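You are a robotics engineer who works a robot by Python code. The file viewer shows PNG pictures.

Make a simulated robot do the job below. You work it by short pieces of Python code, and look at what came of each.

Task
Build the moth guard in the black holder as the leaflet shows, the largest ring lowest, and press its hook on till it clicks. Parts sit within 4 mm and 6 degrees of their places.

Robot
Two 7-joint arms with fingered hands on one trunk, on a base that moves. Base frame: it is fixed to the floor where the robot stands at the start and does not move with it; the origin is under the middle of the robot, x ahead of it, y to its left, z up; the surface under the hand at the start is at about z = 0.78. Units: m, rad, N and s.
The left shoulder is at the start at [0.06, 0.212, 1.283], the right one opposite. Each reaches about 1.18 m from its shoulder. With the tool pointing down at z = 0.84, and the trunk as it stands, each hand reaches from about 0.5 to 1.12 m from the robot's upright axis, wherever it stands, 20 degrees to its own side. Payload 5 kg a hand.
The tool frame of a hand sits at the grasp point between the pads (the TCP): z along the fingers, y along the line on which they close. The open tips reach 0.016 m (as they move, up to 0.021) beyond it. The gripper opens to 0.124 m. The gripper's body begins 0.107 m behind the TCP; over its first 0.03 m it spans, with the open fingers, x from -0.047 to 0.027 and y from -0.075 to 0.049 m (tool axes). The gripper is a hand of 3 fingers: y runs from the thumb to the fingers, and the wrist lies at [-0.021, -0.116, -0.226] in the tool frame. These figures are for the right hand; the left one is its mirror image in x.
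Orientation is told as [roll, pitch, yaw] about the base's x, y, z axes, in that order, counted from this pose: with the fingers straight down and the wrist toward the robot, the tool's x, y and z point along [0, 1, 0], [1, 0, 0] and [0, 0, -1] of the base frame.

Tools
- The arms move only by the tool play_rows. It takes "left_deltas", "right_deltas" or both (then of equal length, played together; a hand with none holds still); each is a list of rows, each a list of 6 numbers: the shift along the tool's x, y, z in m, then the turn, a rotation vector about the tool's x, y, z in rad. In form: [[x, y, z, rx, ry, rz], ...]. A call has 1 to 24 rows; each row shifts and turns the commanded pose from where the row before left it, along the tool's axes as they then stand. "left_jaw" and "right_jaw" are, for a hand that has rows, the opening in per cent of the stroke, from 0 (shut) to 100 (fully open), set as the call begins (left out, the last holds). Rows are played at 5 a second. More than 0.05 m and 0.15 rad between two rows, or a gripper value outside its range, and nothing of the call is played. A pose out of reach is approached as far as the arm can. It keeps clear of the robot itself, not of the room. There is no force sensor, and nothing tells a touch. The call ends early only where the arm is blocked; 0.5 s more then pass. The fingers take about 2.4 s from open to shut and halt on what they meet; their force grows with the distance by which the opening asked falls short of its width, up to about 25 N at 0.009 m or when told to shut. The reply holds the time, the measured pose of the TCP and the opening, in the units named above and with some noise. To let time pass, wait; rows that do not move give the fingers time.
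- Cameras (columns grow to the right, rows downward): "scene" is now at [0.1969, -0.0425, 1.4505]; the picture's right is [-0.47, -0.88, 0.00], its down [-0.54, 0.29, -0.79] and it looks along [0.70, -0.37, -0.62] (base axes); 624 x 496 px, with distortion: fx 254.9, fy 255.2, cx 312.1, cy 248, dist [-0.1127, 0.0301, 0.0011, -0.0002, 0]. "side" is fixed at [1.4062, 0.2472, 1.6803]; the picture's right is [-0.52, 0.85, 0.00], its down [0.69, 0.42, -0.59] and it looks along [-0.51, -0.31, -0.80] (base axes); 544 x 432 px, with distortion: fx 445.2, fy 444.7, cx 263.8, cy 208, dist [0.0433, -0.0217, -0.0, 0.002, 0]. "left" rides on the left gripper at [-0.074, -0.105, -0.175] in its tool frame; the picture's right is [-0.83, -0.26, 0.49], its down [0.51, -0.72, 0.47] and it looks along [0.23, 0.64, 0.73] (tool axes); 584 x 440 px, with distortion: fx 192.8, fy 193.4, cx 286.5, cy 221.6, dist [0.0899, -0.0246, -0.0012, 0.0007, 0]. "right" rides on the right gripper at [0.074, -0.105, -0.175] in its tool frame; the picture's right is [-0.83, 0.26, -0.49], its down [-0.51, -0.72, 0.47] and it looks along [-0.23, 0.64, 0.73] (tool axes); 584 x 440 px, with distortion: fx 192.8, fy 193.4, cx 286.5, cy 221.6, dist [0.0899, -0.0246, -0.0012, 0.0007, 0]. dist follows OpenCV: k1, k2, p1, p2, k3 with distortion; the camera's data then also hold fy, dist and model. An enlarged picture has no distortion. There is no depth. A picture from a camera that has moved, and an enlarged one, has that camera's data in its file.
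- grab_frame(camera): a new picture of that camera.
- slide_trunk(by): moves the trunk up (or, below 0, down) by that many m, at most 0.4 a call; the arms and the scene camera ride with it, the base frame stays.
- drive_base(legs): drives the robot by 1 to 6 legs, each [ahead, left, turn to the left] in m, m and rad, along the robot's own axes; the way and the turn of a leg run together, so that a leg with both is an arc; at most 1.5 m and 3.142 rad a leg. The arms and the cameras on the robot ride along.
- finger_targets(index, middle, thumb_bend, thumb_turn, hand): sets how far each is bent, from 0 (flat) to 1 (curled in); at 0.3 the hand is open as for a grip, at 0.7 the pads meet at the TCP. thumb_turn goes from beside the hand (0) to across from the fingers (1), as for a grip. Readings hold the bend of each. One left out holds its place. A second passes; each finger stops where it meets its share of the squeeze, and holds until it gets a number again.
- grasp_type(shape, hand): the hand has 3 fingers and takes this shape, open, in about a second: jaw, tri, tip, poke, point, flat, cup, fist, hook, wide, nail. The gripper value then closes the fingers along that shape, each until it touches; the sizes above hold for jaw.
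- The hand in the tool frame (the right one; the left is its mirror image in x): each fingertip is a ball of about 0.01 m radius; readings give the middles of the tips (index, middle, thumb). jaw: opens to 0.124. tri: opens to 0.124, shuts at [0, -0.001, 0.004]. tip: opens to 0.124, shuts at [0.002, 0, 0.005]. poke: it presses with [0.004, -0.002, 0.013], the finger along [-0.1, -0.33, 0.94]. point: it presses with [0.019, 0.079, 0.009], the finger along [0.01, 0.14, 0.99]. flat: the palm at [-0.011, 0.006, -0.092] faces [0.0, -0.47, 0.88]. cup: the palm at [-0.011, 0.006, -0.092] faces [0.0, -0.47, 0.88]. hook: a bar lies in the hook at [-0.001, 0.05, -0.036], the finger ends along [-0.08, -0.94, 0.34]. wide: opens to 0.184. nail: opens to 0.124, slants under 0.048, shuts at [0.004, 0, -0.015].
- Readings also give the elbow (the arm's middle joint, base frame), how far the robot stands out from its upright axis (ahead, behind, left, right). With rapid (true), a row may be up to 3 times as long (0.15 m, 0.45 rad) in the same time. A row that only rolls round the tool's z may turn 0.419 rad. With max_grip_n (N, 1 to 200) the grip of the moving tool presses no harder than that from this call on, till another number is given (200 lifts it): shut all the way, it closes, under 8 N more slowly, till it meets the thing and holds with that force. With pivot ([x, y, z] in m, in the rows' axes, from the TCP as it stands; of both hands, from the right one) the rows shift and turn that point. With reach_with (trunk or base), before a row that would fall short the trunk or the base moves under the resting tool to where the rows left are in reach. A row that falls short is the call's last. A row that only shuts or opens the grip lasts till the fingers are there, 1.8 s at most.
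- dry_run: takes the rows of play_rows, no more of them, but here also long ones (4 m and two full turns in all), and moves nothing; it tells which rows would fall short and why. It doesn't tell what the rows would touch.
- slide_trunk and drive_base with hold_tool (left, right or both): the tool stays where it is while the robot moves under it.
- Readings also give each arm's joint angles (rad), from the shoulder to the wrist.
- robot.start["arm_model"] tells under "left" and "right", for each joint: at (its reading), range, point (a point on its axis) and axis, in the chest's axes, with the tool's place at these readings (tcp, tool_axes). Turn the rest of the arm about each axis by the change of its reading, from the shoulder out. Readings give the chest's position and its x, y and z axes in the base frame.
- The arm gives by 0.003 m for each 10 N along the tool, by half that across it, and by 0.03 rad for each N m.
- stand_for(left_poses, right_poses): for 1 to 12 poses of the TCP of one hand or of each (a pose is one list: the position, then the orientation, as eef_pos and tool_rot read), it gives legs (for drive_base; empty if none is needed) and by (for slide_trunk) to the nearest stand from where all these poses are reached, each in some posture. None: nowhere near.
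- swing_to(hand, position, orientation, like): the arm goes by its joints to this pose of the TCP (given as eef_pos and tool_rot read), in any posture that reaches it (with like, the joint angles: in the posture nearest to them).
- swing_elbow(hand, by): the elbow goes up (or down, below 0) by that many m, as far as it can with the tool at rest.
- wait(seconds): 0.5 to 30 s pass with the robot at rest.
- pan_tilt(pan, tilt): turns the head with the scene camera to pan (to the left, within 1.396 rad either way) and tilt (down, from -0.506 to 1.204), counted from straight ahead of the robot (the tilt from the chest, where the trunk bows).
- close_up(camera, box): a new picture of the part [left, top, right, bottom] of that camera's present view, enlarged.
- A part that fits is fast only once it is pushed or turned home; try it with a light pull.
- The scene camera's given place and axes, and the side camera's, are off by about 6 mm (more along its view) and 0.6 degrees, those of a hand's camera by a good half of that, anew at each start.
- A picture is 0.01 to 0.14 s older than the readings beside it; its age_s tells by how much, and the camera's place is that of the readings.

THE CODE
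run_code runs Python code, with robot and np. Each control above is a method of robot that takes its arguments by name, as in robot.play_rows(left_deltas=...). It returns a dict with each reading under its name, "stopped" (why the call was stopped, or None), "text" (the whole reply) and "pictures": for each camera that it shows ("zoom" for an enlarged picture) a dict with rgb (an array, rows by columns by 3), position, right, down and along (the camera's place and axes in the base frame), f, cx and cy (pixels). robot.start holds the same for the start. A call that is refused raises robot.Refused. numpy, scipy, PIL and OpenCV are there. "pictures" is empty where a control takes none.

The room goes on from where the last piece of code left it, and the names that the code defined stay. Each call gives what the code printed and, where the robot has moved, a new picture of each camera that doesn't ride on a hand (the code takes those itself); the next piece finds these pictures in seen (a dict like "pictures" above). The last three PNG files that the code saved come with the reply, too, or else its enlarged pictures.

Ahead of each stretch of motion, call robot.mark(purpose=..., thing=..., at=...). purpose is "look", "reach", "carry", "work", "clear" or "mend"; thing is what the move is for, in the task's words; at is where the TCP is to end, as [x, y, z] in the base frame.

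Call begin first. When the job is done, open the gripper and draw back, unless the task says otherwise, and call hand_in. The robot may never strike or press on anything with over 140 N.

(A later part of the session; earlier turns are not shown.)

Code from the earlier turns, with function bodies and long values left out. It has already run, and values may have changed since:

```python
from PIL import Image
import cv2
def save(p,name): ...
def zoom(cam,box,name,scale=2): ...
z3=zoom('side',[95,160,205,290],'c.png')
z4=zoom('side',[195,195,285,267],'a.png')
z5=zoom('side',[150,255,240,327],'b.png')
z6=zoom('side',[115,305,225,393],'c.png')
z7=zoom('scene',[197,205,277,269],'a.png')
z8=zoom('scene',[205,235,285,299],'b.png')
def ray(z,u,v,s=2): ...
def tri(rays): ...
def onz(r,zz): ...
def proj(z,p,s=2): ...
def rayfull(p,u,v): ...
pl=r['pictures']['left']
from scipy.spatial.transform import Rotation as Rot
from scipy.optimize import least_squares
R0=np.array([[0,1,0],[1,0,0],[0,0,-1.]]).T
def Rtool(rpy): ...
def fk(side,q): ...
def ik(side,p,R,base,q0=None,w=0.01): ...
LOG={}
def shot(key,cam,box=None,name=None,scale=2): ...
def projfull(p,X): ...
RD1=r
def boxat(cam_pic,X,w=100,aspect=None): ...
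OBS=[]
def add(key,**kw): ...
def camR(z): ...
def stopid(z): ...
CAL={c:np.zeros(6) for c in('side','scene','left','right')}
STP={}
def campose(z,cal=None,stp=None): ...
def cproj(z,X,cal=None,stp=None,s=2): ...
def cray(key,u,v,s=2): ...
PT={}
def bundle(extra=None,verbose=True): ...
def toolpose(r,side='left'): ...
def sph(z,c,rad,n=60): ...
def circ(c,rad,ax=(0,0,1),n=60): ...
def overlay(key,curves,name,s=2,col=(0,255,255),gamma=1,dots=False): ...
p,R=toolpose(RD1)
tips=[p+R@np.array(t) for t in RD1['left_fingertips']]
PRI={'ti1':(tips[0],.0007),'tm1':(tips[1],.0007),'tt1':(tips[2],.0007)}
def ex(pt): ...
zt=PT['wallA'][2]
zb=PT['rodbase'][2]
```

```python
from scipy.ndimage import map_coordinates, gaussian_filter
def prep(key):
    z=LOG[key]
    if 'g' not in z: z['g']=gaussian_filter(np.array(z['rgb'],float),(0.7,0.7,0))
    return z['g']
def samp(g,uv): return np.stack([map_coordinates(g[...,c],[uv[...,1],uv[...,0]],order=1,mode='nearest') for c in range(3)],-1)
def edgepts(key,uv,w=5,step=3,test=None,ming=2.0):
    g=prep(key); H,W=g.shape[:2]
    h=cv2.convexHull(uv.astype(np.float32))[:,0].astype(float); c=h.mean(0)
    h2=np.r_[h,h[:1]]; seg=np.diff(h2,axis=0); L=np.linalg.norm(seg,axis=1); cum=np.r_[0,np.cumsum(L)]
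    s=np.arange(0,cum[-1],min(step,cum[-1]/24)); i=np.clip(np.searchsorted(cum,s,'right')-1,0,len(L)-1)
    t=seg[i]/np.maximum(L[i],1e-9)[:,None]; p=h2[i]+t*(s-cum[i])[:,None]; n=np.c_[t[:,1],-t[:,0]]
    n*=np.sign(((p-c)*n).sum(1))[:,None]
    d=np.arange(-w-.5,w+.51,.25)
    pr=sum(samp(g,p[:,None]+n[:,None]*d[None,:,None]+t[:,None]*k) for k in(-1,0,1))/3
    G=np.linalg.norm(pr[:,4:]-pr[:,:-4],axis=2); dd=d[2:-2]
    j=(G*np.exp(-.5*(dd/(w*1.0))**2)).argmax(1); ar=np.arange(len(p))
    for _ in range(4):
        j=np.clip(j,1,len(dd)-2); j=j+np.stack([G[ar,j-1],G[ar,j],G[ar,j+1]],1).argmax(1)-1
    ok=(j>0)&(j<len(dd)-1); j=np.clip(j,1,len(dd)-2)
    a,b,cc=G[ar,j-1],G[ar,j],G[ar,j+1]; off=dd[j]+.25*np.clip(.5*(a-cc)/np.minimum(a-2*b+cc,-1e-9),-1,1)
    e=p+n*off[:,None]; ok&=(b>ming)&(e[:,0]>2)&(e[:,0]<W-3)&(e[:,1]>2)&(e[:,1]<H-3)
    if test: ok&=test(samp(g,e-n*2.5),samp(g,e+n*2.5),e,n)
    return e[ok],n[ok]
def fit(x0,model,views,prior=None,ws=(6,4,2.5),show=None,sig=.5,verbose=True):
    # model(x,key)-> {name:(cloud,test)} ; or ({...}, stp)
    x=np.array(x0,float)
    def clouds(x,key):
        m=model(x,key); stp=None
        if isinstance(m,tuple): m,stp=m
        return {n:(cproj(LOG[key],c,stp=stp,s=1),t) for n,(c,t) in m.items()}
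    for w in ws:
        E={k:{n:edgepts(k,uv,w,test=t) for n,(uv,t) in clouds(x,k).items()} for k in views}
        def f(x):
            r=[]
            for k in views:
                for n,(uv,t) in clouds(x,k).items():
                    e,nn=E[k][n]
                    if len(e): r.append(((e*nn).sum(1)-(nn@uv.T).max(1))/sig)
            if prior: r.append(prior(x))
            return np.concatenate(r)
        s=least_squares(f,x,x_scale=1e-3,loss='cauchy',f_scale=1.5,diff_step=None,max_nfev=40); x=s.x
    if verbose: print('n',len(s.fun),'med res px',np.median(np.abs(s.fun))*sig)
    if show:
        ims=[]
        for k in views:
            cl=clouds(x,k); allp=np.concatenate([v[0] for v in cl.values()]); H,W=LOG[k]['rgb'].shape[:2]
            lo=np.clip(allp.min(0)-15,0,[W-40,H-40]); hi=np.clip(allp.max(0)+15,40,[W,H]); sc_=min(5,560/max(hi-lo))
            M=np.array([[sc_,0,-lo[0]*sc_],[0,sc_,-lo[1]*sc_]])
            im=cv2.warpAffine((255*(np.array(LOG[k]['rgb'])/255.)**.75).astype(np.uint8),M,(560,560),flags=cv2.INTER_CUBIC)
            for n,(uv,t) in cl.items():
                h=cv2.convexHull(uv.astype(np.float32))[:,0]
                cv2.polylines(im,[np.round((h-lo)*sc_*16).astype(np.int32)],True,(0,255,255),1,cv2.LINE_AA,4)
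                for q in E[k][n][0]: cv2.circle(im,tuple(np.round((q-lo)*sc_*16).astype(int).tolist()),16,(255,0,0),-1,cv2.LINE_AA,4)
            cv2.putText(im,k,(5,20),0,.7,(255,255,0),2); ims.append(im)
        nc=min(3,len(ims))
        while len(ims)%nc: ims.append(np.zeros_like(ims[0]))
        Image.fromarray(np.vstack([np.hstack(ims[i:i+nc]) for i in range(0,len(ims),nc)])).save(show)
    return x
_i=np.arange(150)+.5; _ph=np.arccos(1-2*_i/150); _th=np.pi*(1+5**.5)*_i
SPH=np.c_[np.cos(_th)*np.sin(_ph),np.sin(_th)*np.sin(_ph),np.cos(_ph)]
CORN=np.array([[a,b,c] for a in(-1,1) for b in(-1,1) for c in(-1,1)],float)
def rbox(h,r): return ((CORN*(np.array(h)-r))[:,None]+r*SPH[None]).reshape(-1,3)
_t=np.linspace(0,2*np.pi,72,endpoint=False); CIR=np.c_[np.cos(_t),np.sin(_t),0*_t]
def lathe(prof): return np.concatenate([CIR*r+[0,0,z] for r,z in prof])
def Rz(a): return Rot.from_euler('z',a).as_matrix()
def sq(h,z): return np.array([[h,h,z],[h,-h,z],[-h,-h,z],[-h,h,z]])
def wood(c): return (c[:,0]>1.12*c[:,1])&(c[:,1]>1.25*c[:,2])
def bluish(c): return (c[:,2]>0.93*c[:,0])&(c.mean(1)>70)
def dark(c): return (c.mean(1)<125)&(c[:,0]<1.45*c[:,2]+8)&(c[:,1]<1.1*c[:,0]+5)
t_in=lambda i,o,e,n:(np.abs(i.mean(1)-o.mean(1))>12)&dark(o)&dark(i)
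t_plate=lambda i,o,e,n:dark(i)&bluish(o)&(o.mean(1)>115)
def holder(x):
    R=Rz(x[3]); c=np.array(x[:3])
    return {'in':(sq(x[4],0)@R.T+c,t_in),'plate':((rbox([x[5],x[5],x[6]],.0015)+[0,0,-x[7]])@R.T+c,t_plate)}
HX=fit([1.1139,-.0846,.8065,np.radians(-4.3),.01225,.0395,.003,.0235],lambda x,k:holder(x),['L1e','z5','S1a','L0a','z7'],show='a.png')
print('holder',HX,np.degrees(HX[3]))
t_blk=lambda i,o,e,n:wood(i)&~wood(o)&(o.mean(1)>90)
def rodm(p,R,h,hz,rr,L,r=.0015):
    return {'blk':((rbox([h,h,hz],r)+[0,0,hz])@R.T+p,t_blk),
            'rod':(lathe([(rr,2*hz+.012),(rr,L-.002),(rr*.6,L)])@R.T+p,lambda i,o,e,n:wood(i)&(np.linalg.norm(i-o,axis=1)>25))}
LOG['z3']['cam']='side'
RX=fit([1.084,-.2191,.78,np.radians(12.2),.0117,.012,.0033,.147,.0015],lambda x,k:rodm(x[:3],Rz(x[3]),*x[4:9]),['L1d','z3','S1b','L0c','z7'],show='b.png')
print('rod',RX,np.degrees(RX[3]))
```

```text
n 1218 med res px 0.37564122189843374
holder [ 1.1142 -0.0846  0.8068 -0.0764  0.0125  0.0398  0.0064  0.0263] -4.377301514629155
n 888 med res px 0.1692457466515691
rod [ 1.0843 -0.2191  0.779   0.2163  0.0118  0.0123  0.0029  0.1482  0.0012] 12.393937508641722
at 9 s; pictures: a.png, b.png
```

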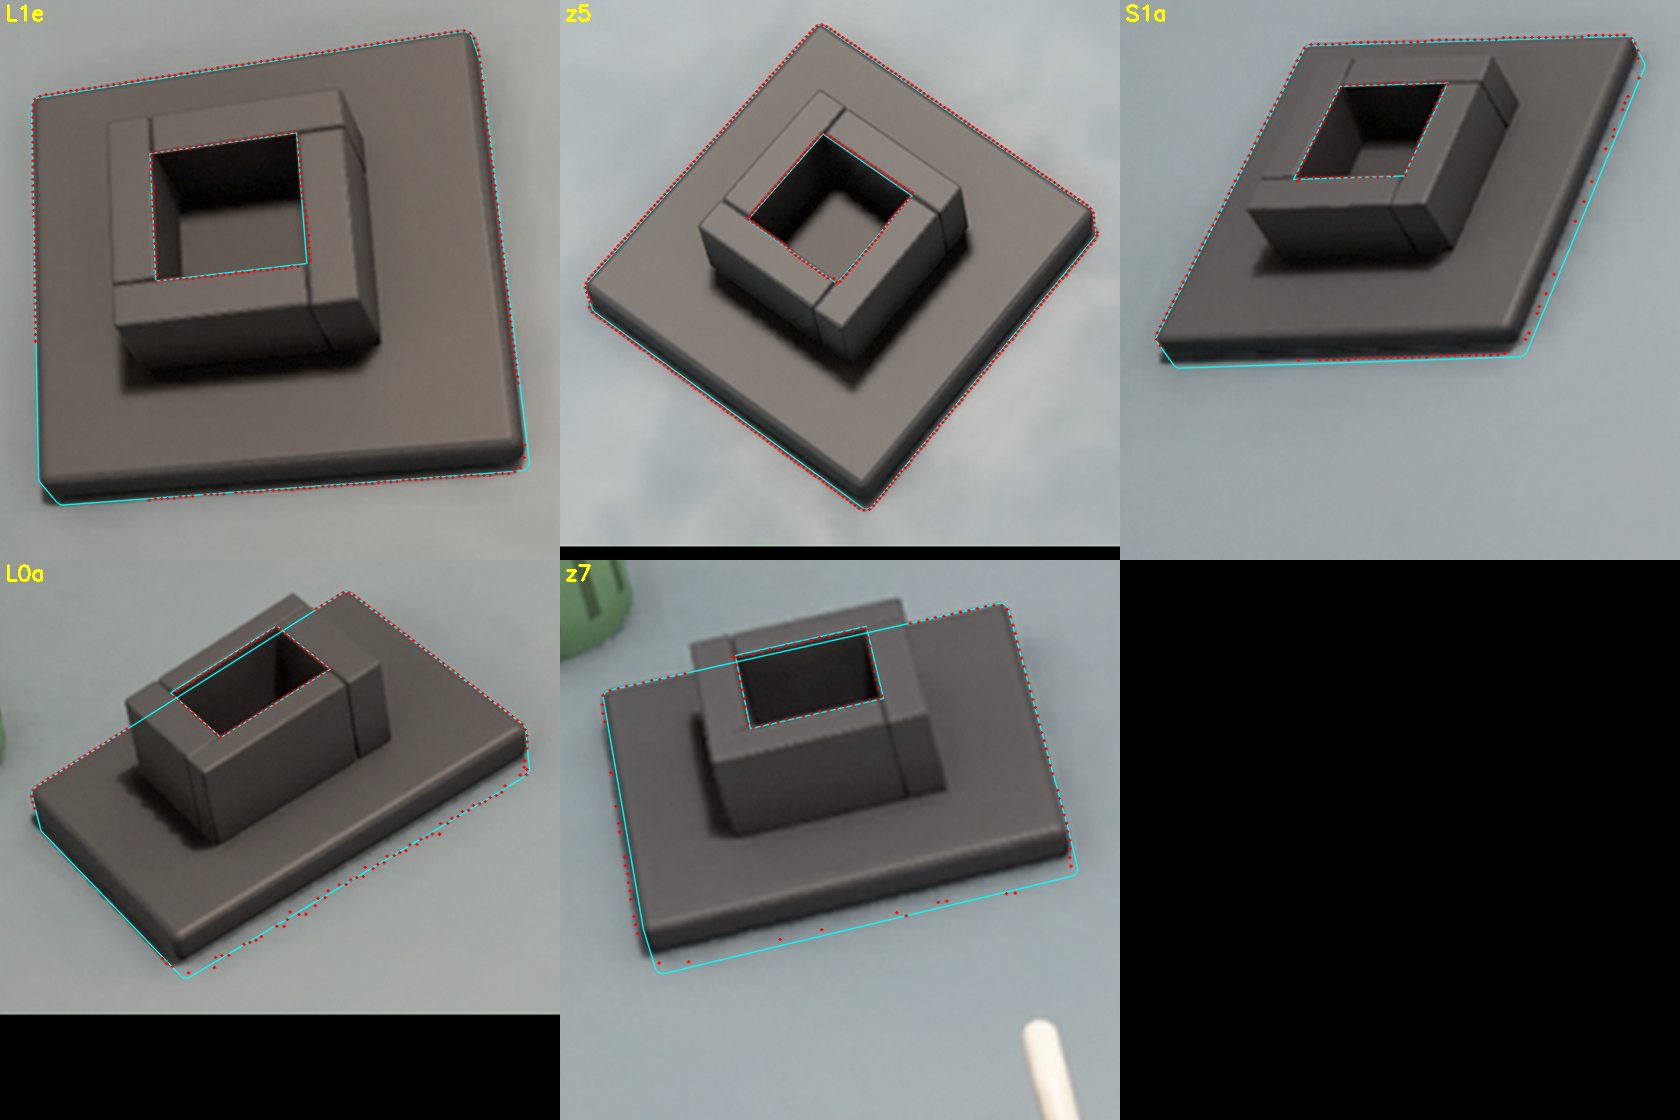

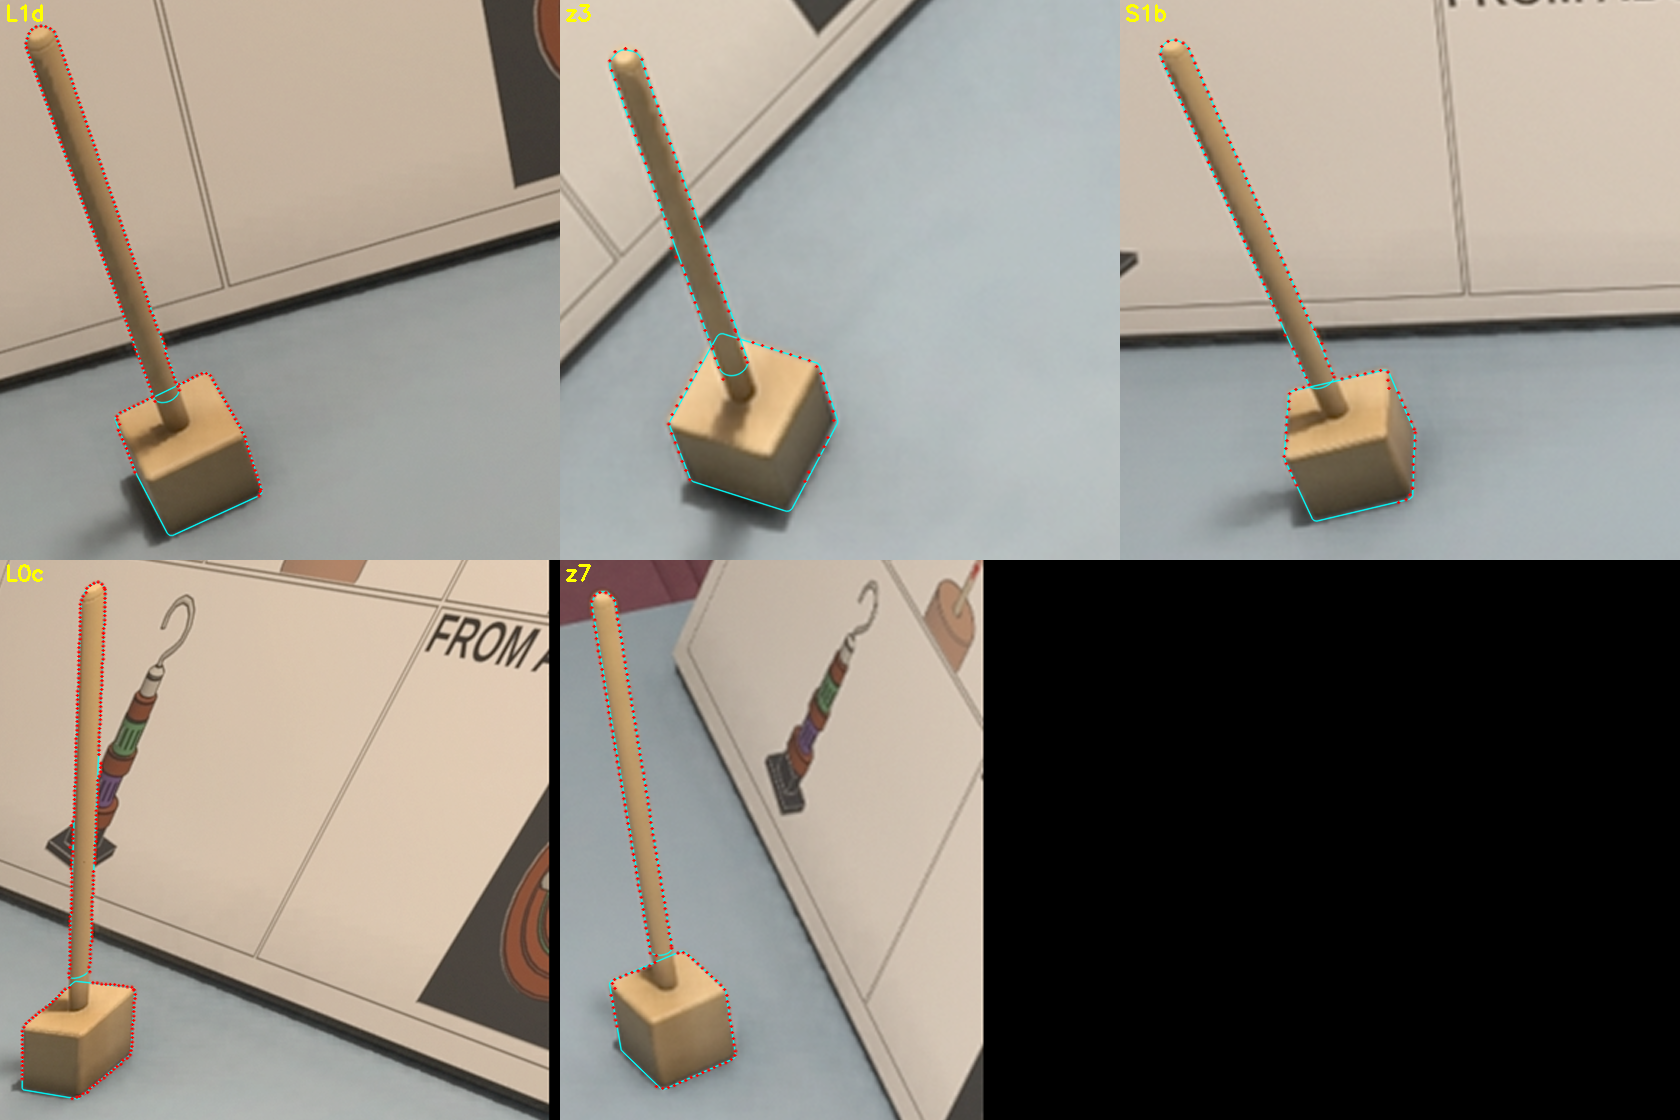

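```python
def holder(x,key=None):
    R=Rz(x[3]); c=np.array(x[:3]); z=LOG[key]
    o,_=campose(z); cc=cproj(z,c+[0,0,-.02],s=1)[0]
    # picture direction of 'down' at the holder: keep only plate edges whose outline is the upper rim
    dn=cproj(z,c+[0,0,-.03],s=1)[0]-cc; dn/=np.linalg.norm(dn)
    tp=lambda i,o,e,n:dark(i)&bluish(o)&(o.mean(1)>90)&(n@dn<-0.05)&(o.mean(1)-i.mean(1)>25)
    to=lambda i,o,e,n:dark(i)&dark(o)&(i.mean(1)-o.mean(1)>10)&(n@dn>0.1)
    return {'in':(sq(x[4],0)@R.T+c,t_in),'out':(sq(x[7],0)@R.T+c,to),'plate':((rbox([x[5],x[5],.0035],.0015)+[0,0,-x[6]-.0035])@R.T+c,tp)}
HX=fit([1.1142,-.0846,.8067,np.radians(-4.35),.0125,.0398,.02,.02],holder,['L1e','z5','S1a','L0a','z7'],show='a.png',ws=(3,2.5))
print('holder',HX,np.degrees(HX[3]))
def red(c): return (c[:,0]>1.35*c[:,1])&(c[:,0]>1.6*c[:,2])
def grn(c): return (c[:,1]>1.12*c[:,0])&(c[:,1]>1.15*c[:,2])
def prp(c): return (c[:,2]>1.25*c[:,1])&(c[:,0]>1.1*c[:,1])
COL={'big':red,'mid':red,'small':red,'green':grn,'purple':prp}
def ringm(name,p,R,rad,h,rc=.0045,ch=.001,ontable=False):
    # p = centre of top face
    col=COL[name]
    return {'sil':(lathe([(rad-ch,0),(rad,-ch),(rad,-h+ch),(rad-ch,-h)])@R.T+p,lambda i,o,e,n:col(i)&~col(o)&((o.mean(1)>95)|(not ontable))),
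            'hole':(lathe([(rc,0)])@R.T+p,lambda i,o,e,n:col(o)&(o.mean(1)>i.mean(1)+8))}
RG={}
for n,rad,h,vs in [('big',.029,.0155,['z6','L1a','S1a','L0a']),('mid',.0225,.0155,['z6','L1a','S1a','L0a']),('small',.0165,.0155,['z4','L1c','S1b']),('green',.0175,.0295,['z6','L1e','S1a','L0a']),('purple',.0175,.0295,['z4','L1c','S1b','L0b'])]:
    x=fit(list(PT[n])+[rad,h,.0045],lambda x,k:ringm(n,x[:3],np.eye(3),x[3],x[4],x[5],ontable=True),vs,ws=(6,4,2),show={'big':'b.png','purple':'c.png'}.get(n)); RG[n]=x; print(n,x)
```

```text
n 1080 med res px 0.28946668766703
holder [ 1.114  -0.0847  0.8066 -0.0837  0.0126  0.0397  0.0196  0.0197] -4.7965172716979705
n 382 med res px 0.37651055871173966
big [ 1.2505 -0.1671  0.795   0.0292  0.0157  0.0035]
n 320 med res px 0.37002692965845796
mid [ 1.2792 -0.0524  0.7948  0.0232  0.0143  0.0034]
n 232 med res px 0.2365529723565487
small [ 0.9456 -0.0231  0.7953  0.0169  0.0165  0.0045]
n 330 med res px 0.405520315201656
green [ 1.1978 -0.042   0.8097  0.0176  0.0311  0.0043]
n 370 med res px 0.464816191707186
purple [ 0.9549 -0.177   0.8087  0.0181  0.0303  0.0033]
at 9 s; pictures: a.png, b.png, c.png
```

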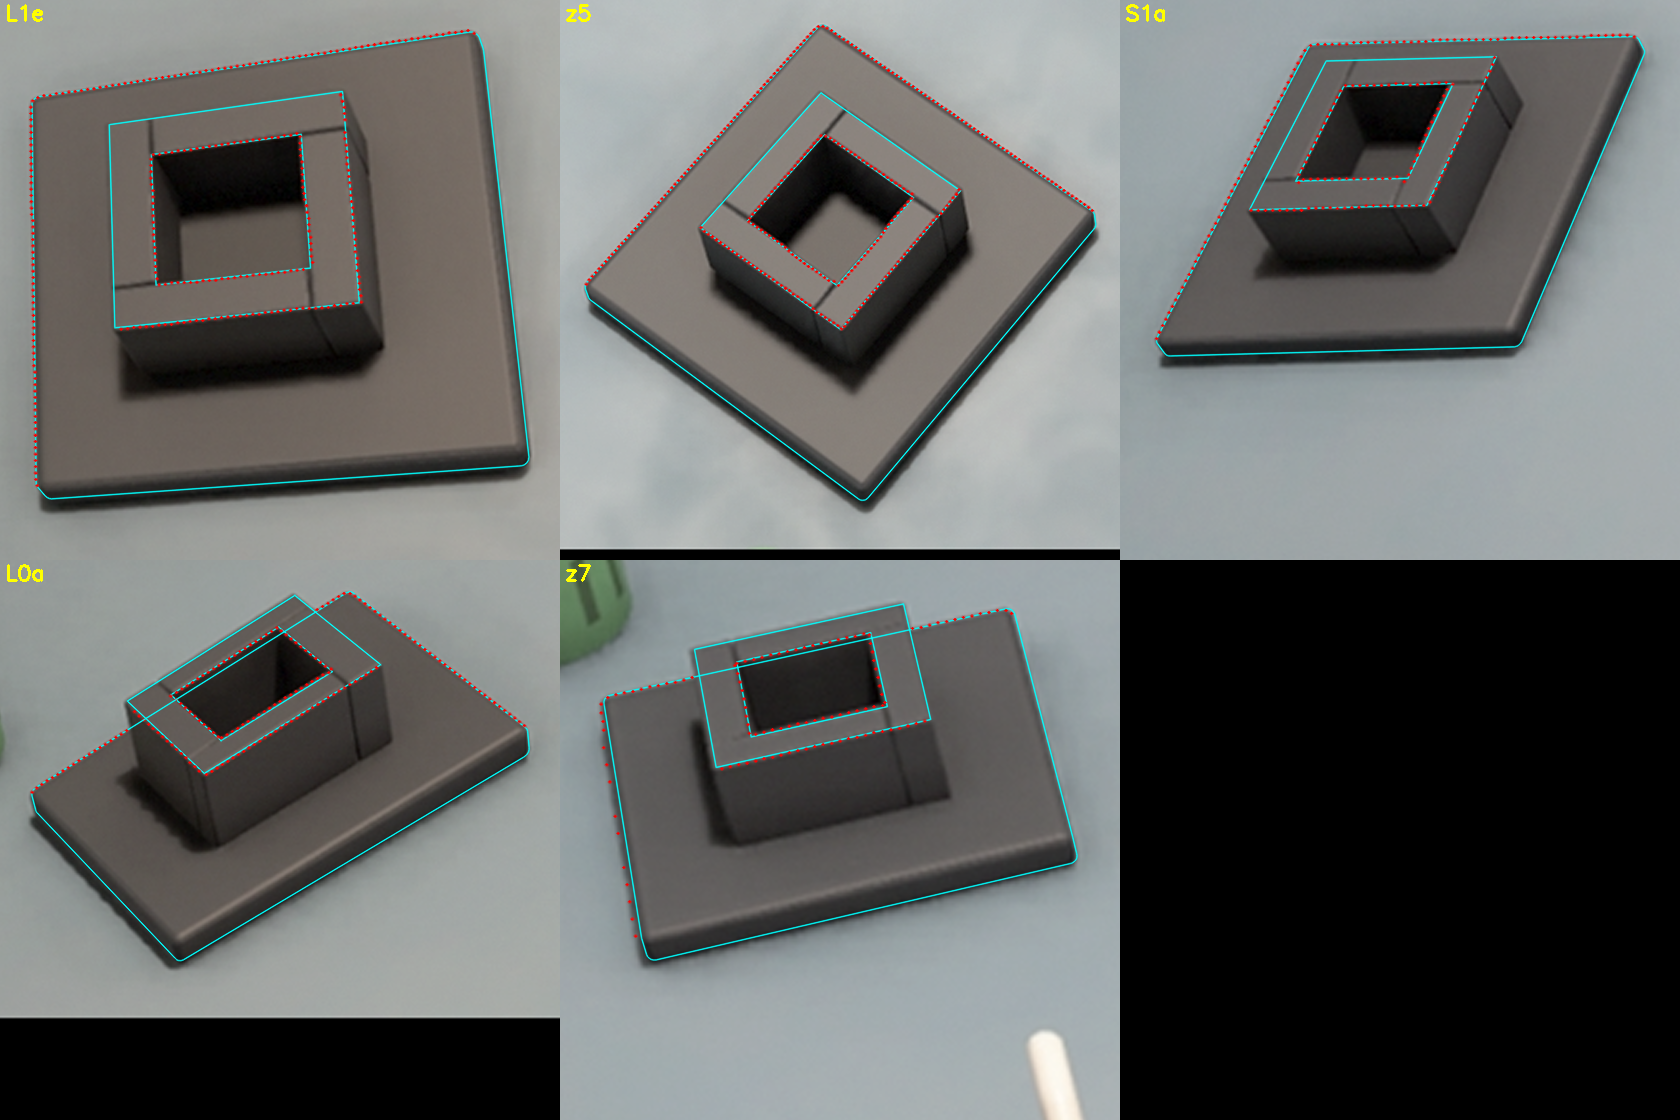

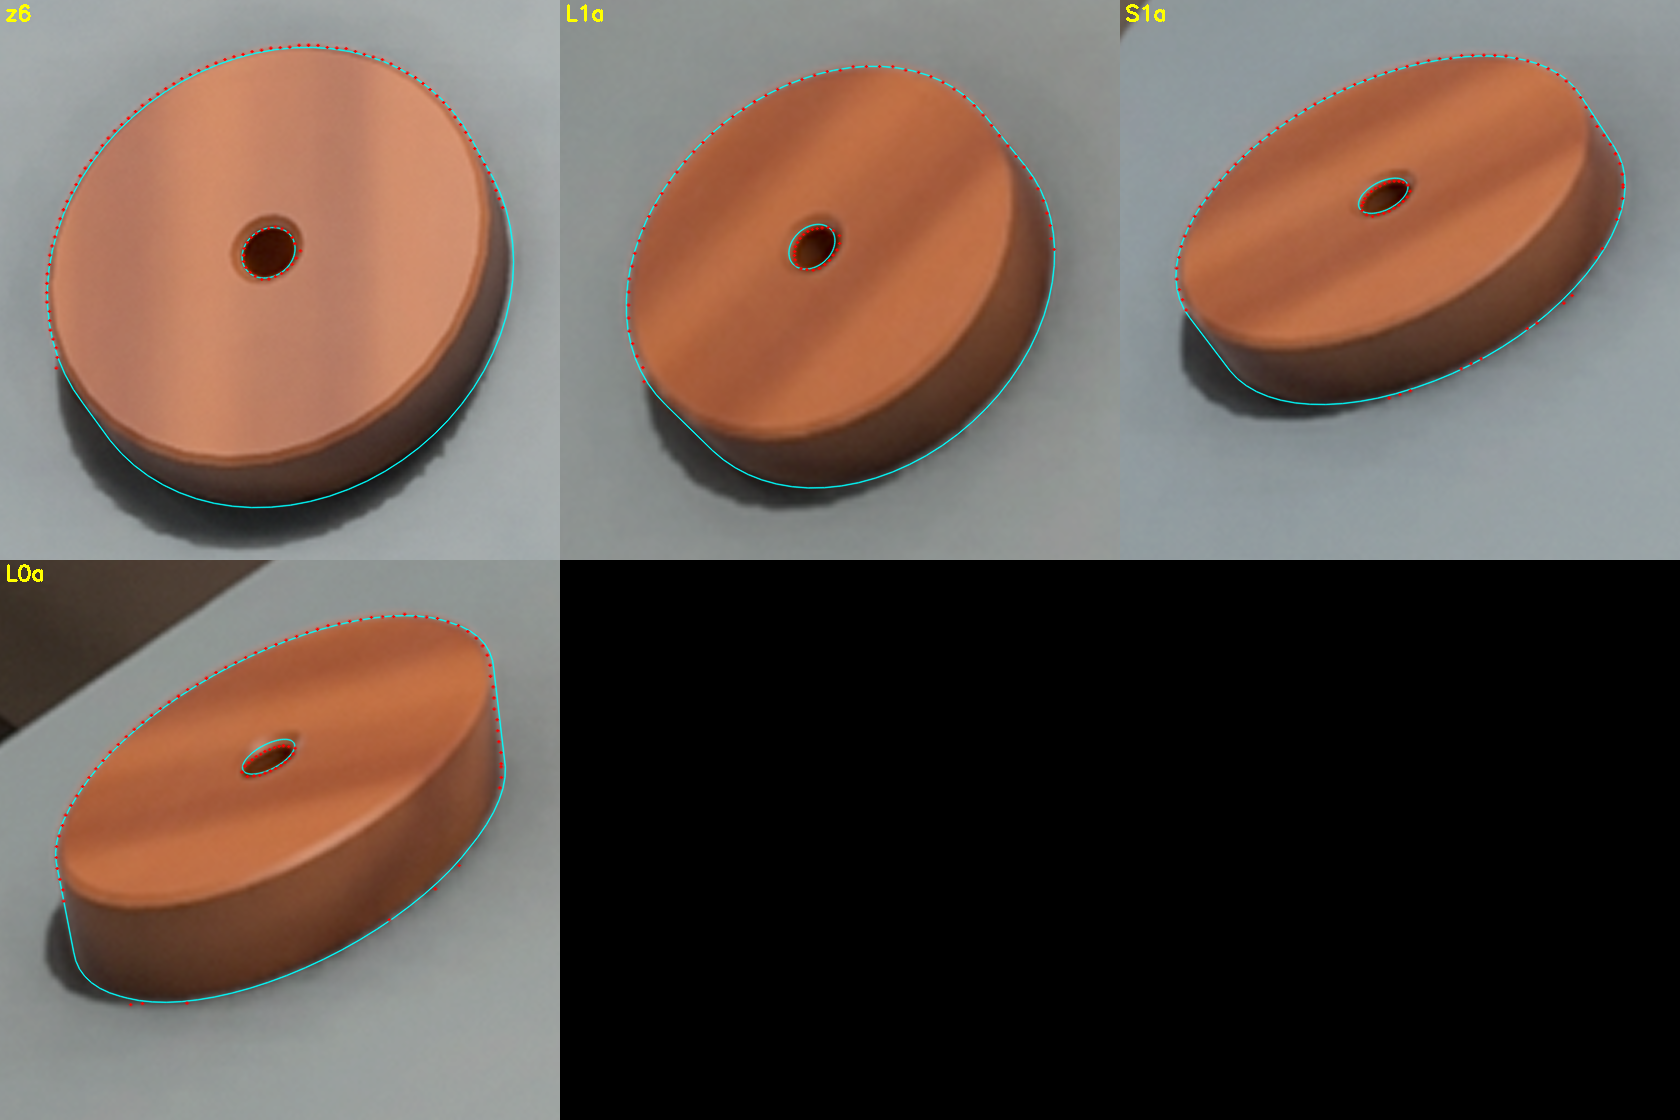

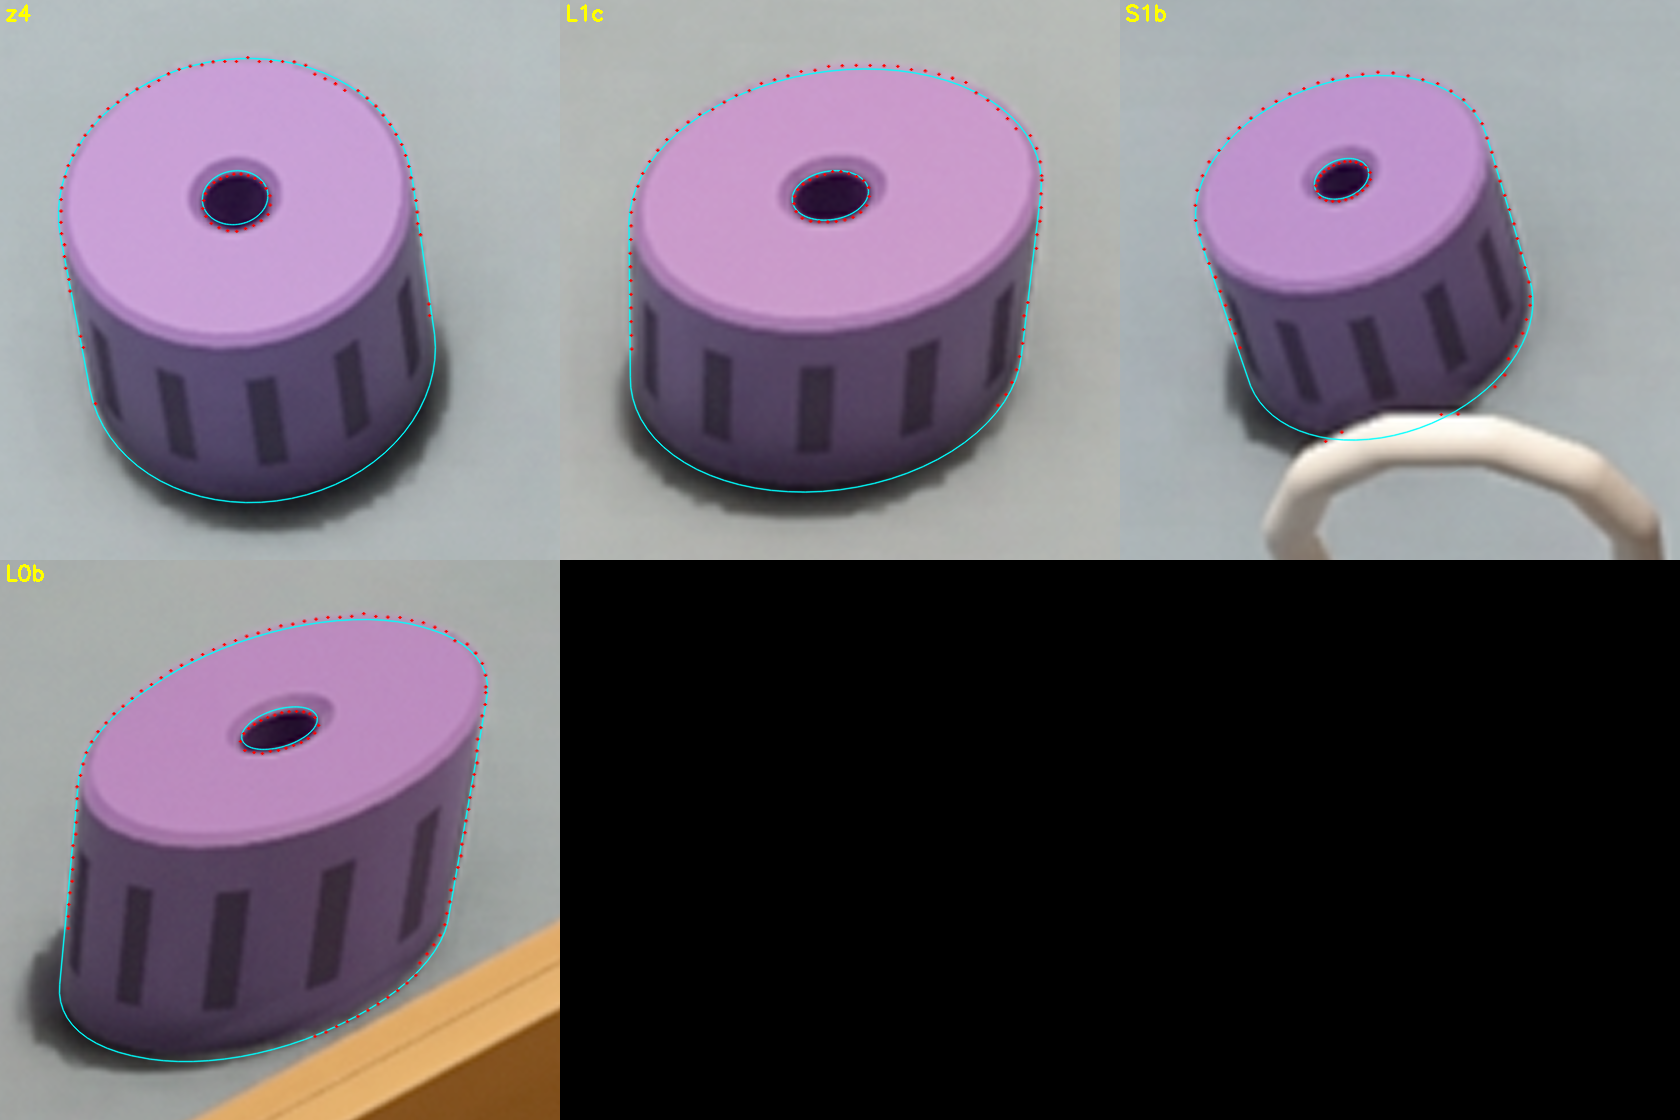

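```python
from scipy.spatial.transform import Slerp
CMD={'p':np.array([1.1572,0.0520,1.0254]),'R':Rtool([0,0,-1.2195])}
def curve(p0,wps,rad):
    pts=[np.array(p0,float)]+[np.array(w,float) for w in wps]; out=[pts[0]]
    for i in range(1,len(pts)-1):
        a,b,c=pts[i-1],pts[i],pts[i+1]; la,lc=np.linalg.norm(a-b),np.linalg.norm(c-b)
        rr=rad[i-1] if hasattr(rad,'__len__') else rad
        ra=min(rr,la*(1 if i==1 else .5)); rc=min(rr,lc*(1 if i==len(pts)-2 else .5))
        A=b+(a-b)/la*ra; C=b+(c-b)/lc*rc
        out+= [(1-t)**2*A+2*t*(1-t)*b+t*t*C for t in np.linspace(0,1,15)]
    out.append(pts[-1]); return np.array(out)
def plan(wps,R1=None,v=.035,v0=.008,v1=.006,acc=.009,rad=.04,turn=(0,1),nmin=1):
    p0,Ra=CMD['p'],CMD['R']; R1=Ra if R1 is None else R1
    c=curve(p0,wps,rad); cum=np.r_[0,np.cumsum(np.linalg.norm(np.diff(c,axis=0),axis=1))]; L=cum[-1]
    ang=np.linalg.norm(Rot.from_matrix(Ra.T@R1).as_rotvec()); sl=Slerp([0,1],Rot.from_matrix([Ra,R1]))
    for n in range(nmin,200):
        k=np.arange(n); st=np.minimum(np.minimum(v0+acc*k,v1+acc*(n-1-k)),v)
        if st.sum()<L-1e-9: continue
        u=np.cumsum(st)/st.sum(); w=np.clip((u-turn[0])/(turn[1]-turn[0]),0,1)
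        if np.diff(np.r_[0,w]).max()*ang<=.13: break
    ps=np.stack([np.interp(u*L,cum,c[:,j]) for j in range(3)],1)
    return [(ps[i],sl(w[i]).as_matrix()) for i in range(n)]
def torows(poses):
    p,R=CMD['p'],CMD['R']; rows=[]
    for q,Q in poses:
        rows.append([float(a) for a in np.r_[R.T@(q-p),Rot.from_matrix(R.T@Q).as_rotvec()]]); p,R=q,Q
    return rows
HIST=[]
def report(r):
    global RD; RD=r; p,R=toolpose(r); HIST.append((CMD['p'].copy(),CMD['R'].copy(),p,R))
    extra=[l for l in r['text'].split('\n') if not l.startswith(('left_','right_','clock','trunk','robot x','stands','chest','head'))]
    print('t',r['clock'],'stopped',r['stopped'],extra)
    print(' cmd',CMD['p'],np.degrees(Rot.from_matrix(CMD['R']@R0.T).as_euler('xyz')).round(2),' read-cmd mm',((p-CMD['p'])*1000).round(1),'deg',np.degrees(Rot.from_matrix(R@CMD['R'].T).as_rotvec()).round(2))
    print(' width',r['left_gripper_width'],'tips',r['left_fingertips'],'bend',r['left_bend'],'\n q',r['left_joint angles'],'elbow',r['left_elbow'],'chest',r['chest position'],'relbow',r['right_elbow'])
def play(poses,**kw):
    assert len(poses)<=24,len(poses)
    r=robot.play_rows(left_deltas=torows(poses),**kw); CMD['p'],CMD['R']=poses[-1][0].copy(),poses[-1][1].copy(); report(r); return r
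def dry(poses): print(len(poses),'rows;',robot.dry_run(left_deltas=torows(poses))['text'])
def Y(deg): return Rtool([0,0,np.radians(deg)])
rodp=RX[:3].copy(); Rg=Y(-42)
tgt=np.array([rodp[0],rodp[1],.952])-Rg@[-.002,0,0]
ps=plan([[tgt[0]+.005,tgt[1]+.02,.985],tgt],Rg,rad=.05,turn=(0,.9)); dry(ps)
robot.mark(purpose='reach',thing='rod with its square foot',at=[float(tgt[0]),float(tgt[1]),.885])
report(robot.grasp_type(shape='tip',hand='left'))
play(ps,left_jaw=24)
```

```text
12 rows; every row is in reach
left fingertips at the last pose, as now bent (base frame): [[1.134, -0.271, 0.947], [1.151, -0.253, 0.946], [1.034, -0.169, 0.949]]
t 9.7 stopped None []
 cmd [1.1572 0.052  1.0254] [  0.     0.   -69.87]  read-cmd mm [ 0.9 -0.3 -1.4] deg [0.   0.   0.09]
 width 0.119 tips [[-0.001, 0.0669, 0.0037], [0.0132, -0.0033, -0.055], [-0.0001, -0.0723, 0.0027]] bend [0.32, 0.92, 0.3, 0.97] 
 q [0.99, 0.686, -0.365, 2.149, 0.618, -1.759, 0.628] elbow [1.2783, 0.4983, 0.9873] chest [0.7135, 0.5631, 1.2915] relbow [0.4652, 0.1601, 0.9236]
t 12.6 stopped None ["left joints allow a turn about the tool's z of: [2.443, -1.571]"]
 cmd [ 1.0856 -0.2176  0.952 ] [  0.   0. -42.]  read-cmd mm [ 2.1 -1.4 -1. ] deg [-0.08 -0.09 -0.06]
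 width 0.0287 tips [[-0.0008, 0.0245, 0.0049], [0.0129, -0.0039, -0.0572], [-0.0009, -0.0253, 0.0031]] bend [0.59, 0.93, 0.6, 1.0] 
 q [1.316, 0.192, -0.667, 1.374, 0.11, -1.681, 0.981] elbow [1.1179, 0.2753, 1.0174] chest [0.7135, 0.563, 1.2913] relbow [0.4708, 0.1597, 0.9237]
at 13 s; pictures: scene, side
```

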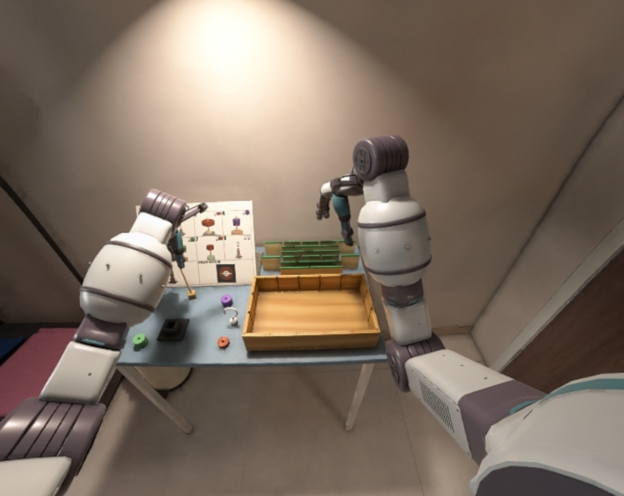

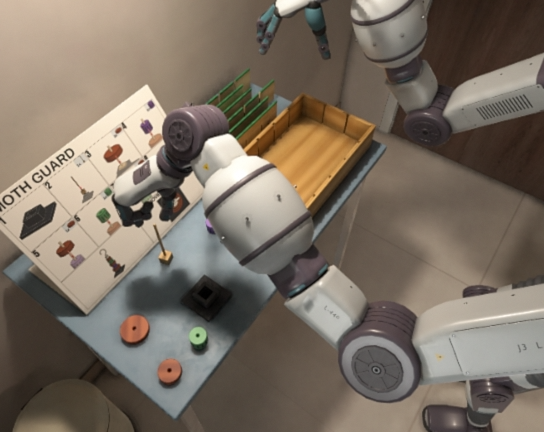

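```python
def look(tag,X,cams=('left','side','scene'),w=None):
    for c in cams:
        full=shot(tag+c[:2].upper()+'f',c)
        shot(tag+c[:2].upper(),c,boxat(full,X,w or {'left':97,'side':90,'scene':104}[c]))
p,R=toolpose(RD); tips=[p+R@np.array(t) for t in RD['left_fingertips']]
look('a',[rodp,rodp+[0,0,.148],tips[0],tips[2]])
for k,n in(('aLE','a.png'),('aSI','b.png')): overlay(k,[sph(LOG[k],t,.01) for t in tips]+[[rodp+[0,0,.148]],[rodp+[0,0,.0245]]],n,gamma=.7,dots=True)
Image.fromarray(LOG['aLEf']['rgb']).resize((1168,880),Image.LANCZOS).save('c.png')
def camtool(z):
    # tool pose implied by the hand camera's stated pose
    Rc=camR(z); R=Rc@RCT.T; return np.array(z['position'])-R@PCT,R
p0_,R0_=toolpose(robot.start); RCT=R0_.T@camR(dict(pl)); PCT=R0_.T@(pl['position']-p0_); print(PCT)
for z,rr in((LOG['L1'],RD1),(LOG['aLEf'],RD)):
    p_,R_=toolpose(rr); print(R_.T@(z['position']-p_),Rot.from_matrix(RCT.T@R_.T@camR(z)).as_rotvec())
```

```text
[-0.075  -0.1054 -0.1752]
[-0.0736 -0.1033 -0.1751] [ 0.0018 -0.0023 -0.0001]
[-0.0743 -0.1046 -0.1761] [0.0025 0.0013 0.0037]
at 13 s; pictures: a.png, b.png, c.png
```

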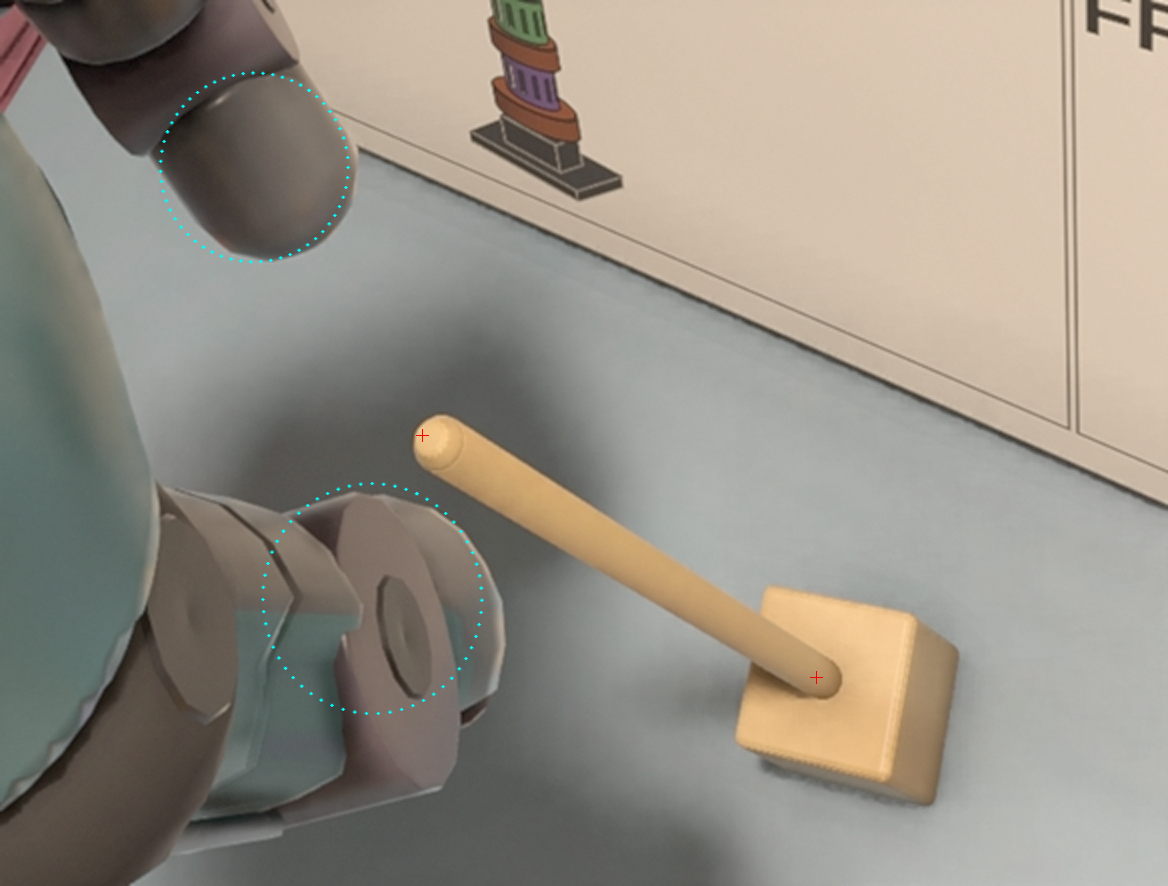

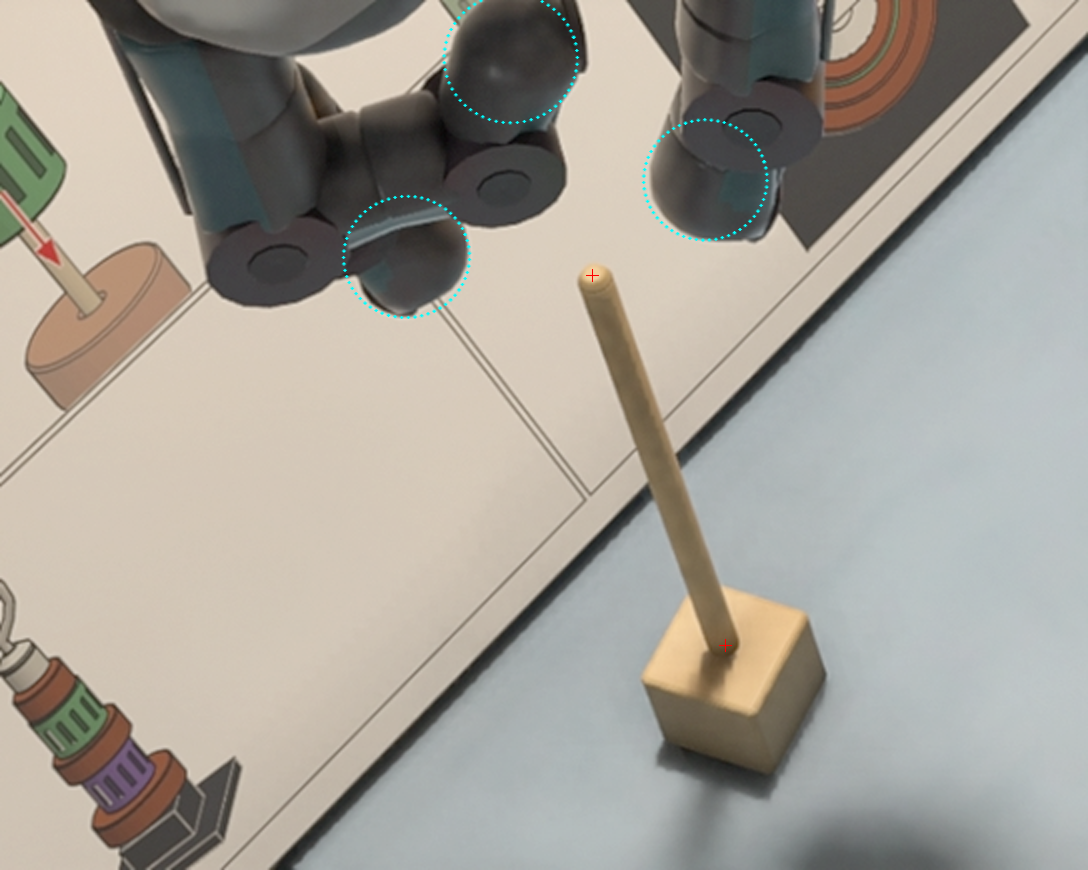

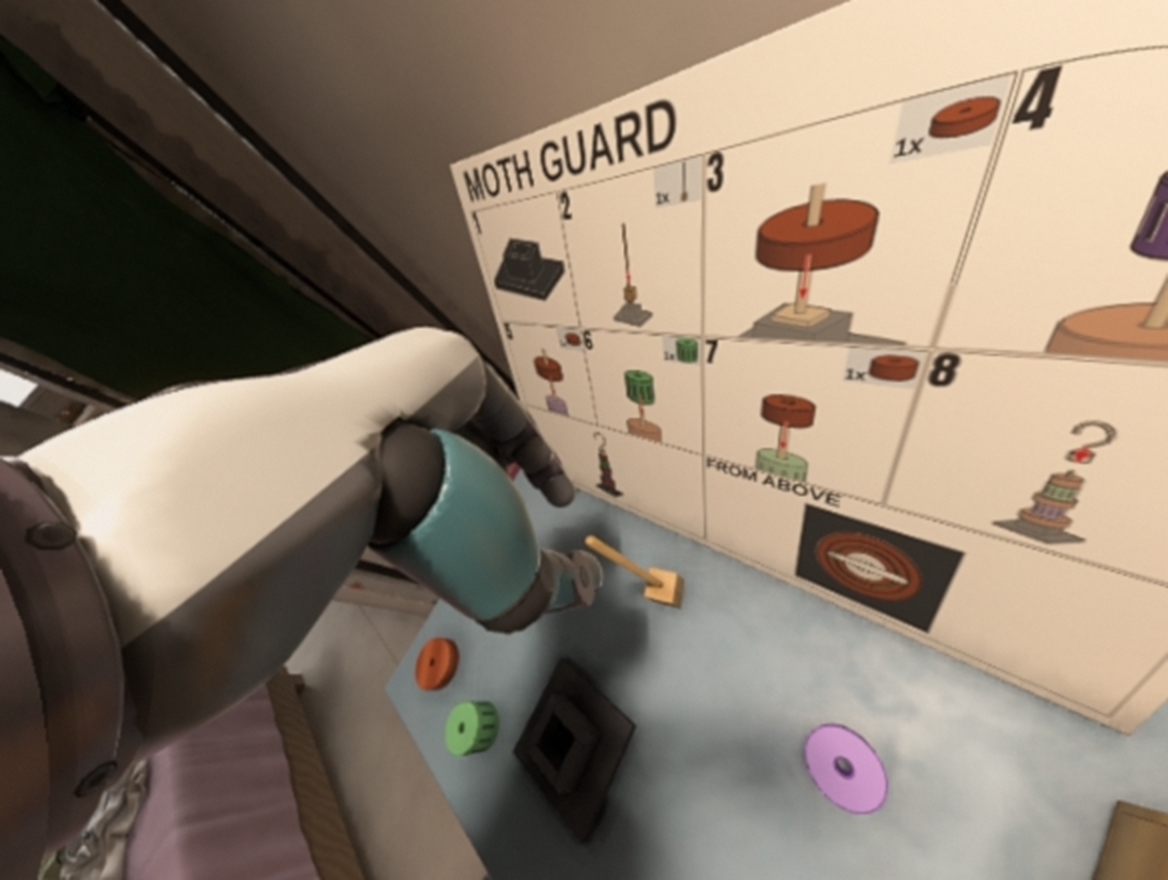

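```python
print({k:v for k,v in LOG['aSCf'].items() if k in('position','right','down','along')})
print({k:v for k,v in LOG['S1a'].items() if k in('position','right','down','along')})
shot('aL1','left',[190,310,330,415],'a.png'); shot('aL2','left',[350,240,560,398],'b.png')
overlay('aL1',[[PT[n]] for n in('green','mid','wallA','wallB','wallC','wallD')],'a.png',gamma=.55)
overlay('aL2',[[PT[n]] for n in('purple','TL','TR','BL','BR')],'b.png',gamma=.8)
for k in('aL1','aL2'): print(k,{n:cproj(LOG[k],PT[n])[0].round(0) for n in PT if n[0]!='t'})
```

```text
{'position': array([0.7269, 0.4027, 1.4502]), 'right': array([-0.9911,  0.1333,  0.    ]), 'down': array([ 0.082 ,  0.61  , -0.7882]), 'along': array([-0.1051, -0.7811, -0.6154])}
{'position': array([0.726 , 0.403 , 1.4505]), 'right': array([-0.9911,  0.1333, -0.0005]), 'down': array([ 0.0824,  0.6099, -0.7882]), 'along': array([-0.1047, -0.7812, -0.6154])}
aL1 {'BL': array([1718., -161.]), 'BR': array([2224.,   55.]), 'TL': array([1768., -455.]), 'TR': array([2370., -267.]), 'big': array([ 512., -190.]), 'green': array([335., 463.]), 'mid': array([209., 203.]), 'purple': array([1886.,  594.]), 'rodbase': array([1164., -111.]), 'rodtip': array([ 870., -292.]), 'small': array([1605., 2078.]), 'wallA': array([861., 492.]), 'wallB': array([748., 719.]), 'wallC': array([602., 547.]), 'wallD': array([710., 340.])}
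aL2 {'BL': array([283., 274.]), 'BR': array([633., 423.]), 'TL': array([318.,  70.]), 'TR': array([734., 200.]), 'big': array([-551.,  254.]), 'green': array([-673.,  705.]), 'mid': array([-760.,  526.]), 'purple': array([399., 795.]), 'rodbase': array([-100.,  308.]), 'rodtip': array([-303.,  183.]), 'small': array([ 205., 1822.]), 'wallA': array([-310.,  725.]), 'wallB': array([-388.,  882.]), 'wallC': array([-489.,  763.]), 'wallD': array([-414.,  620.])}
at 13 s; pictures: a.png, b.png
```

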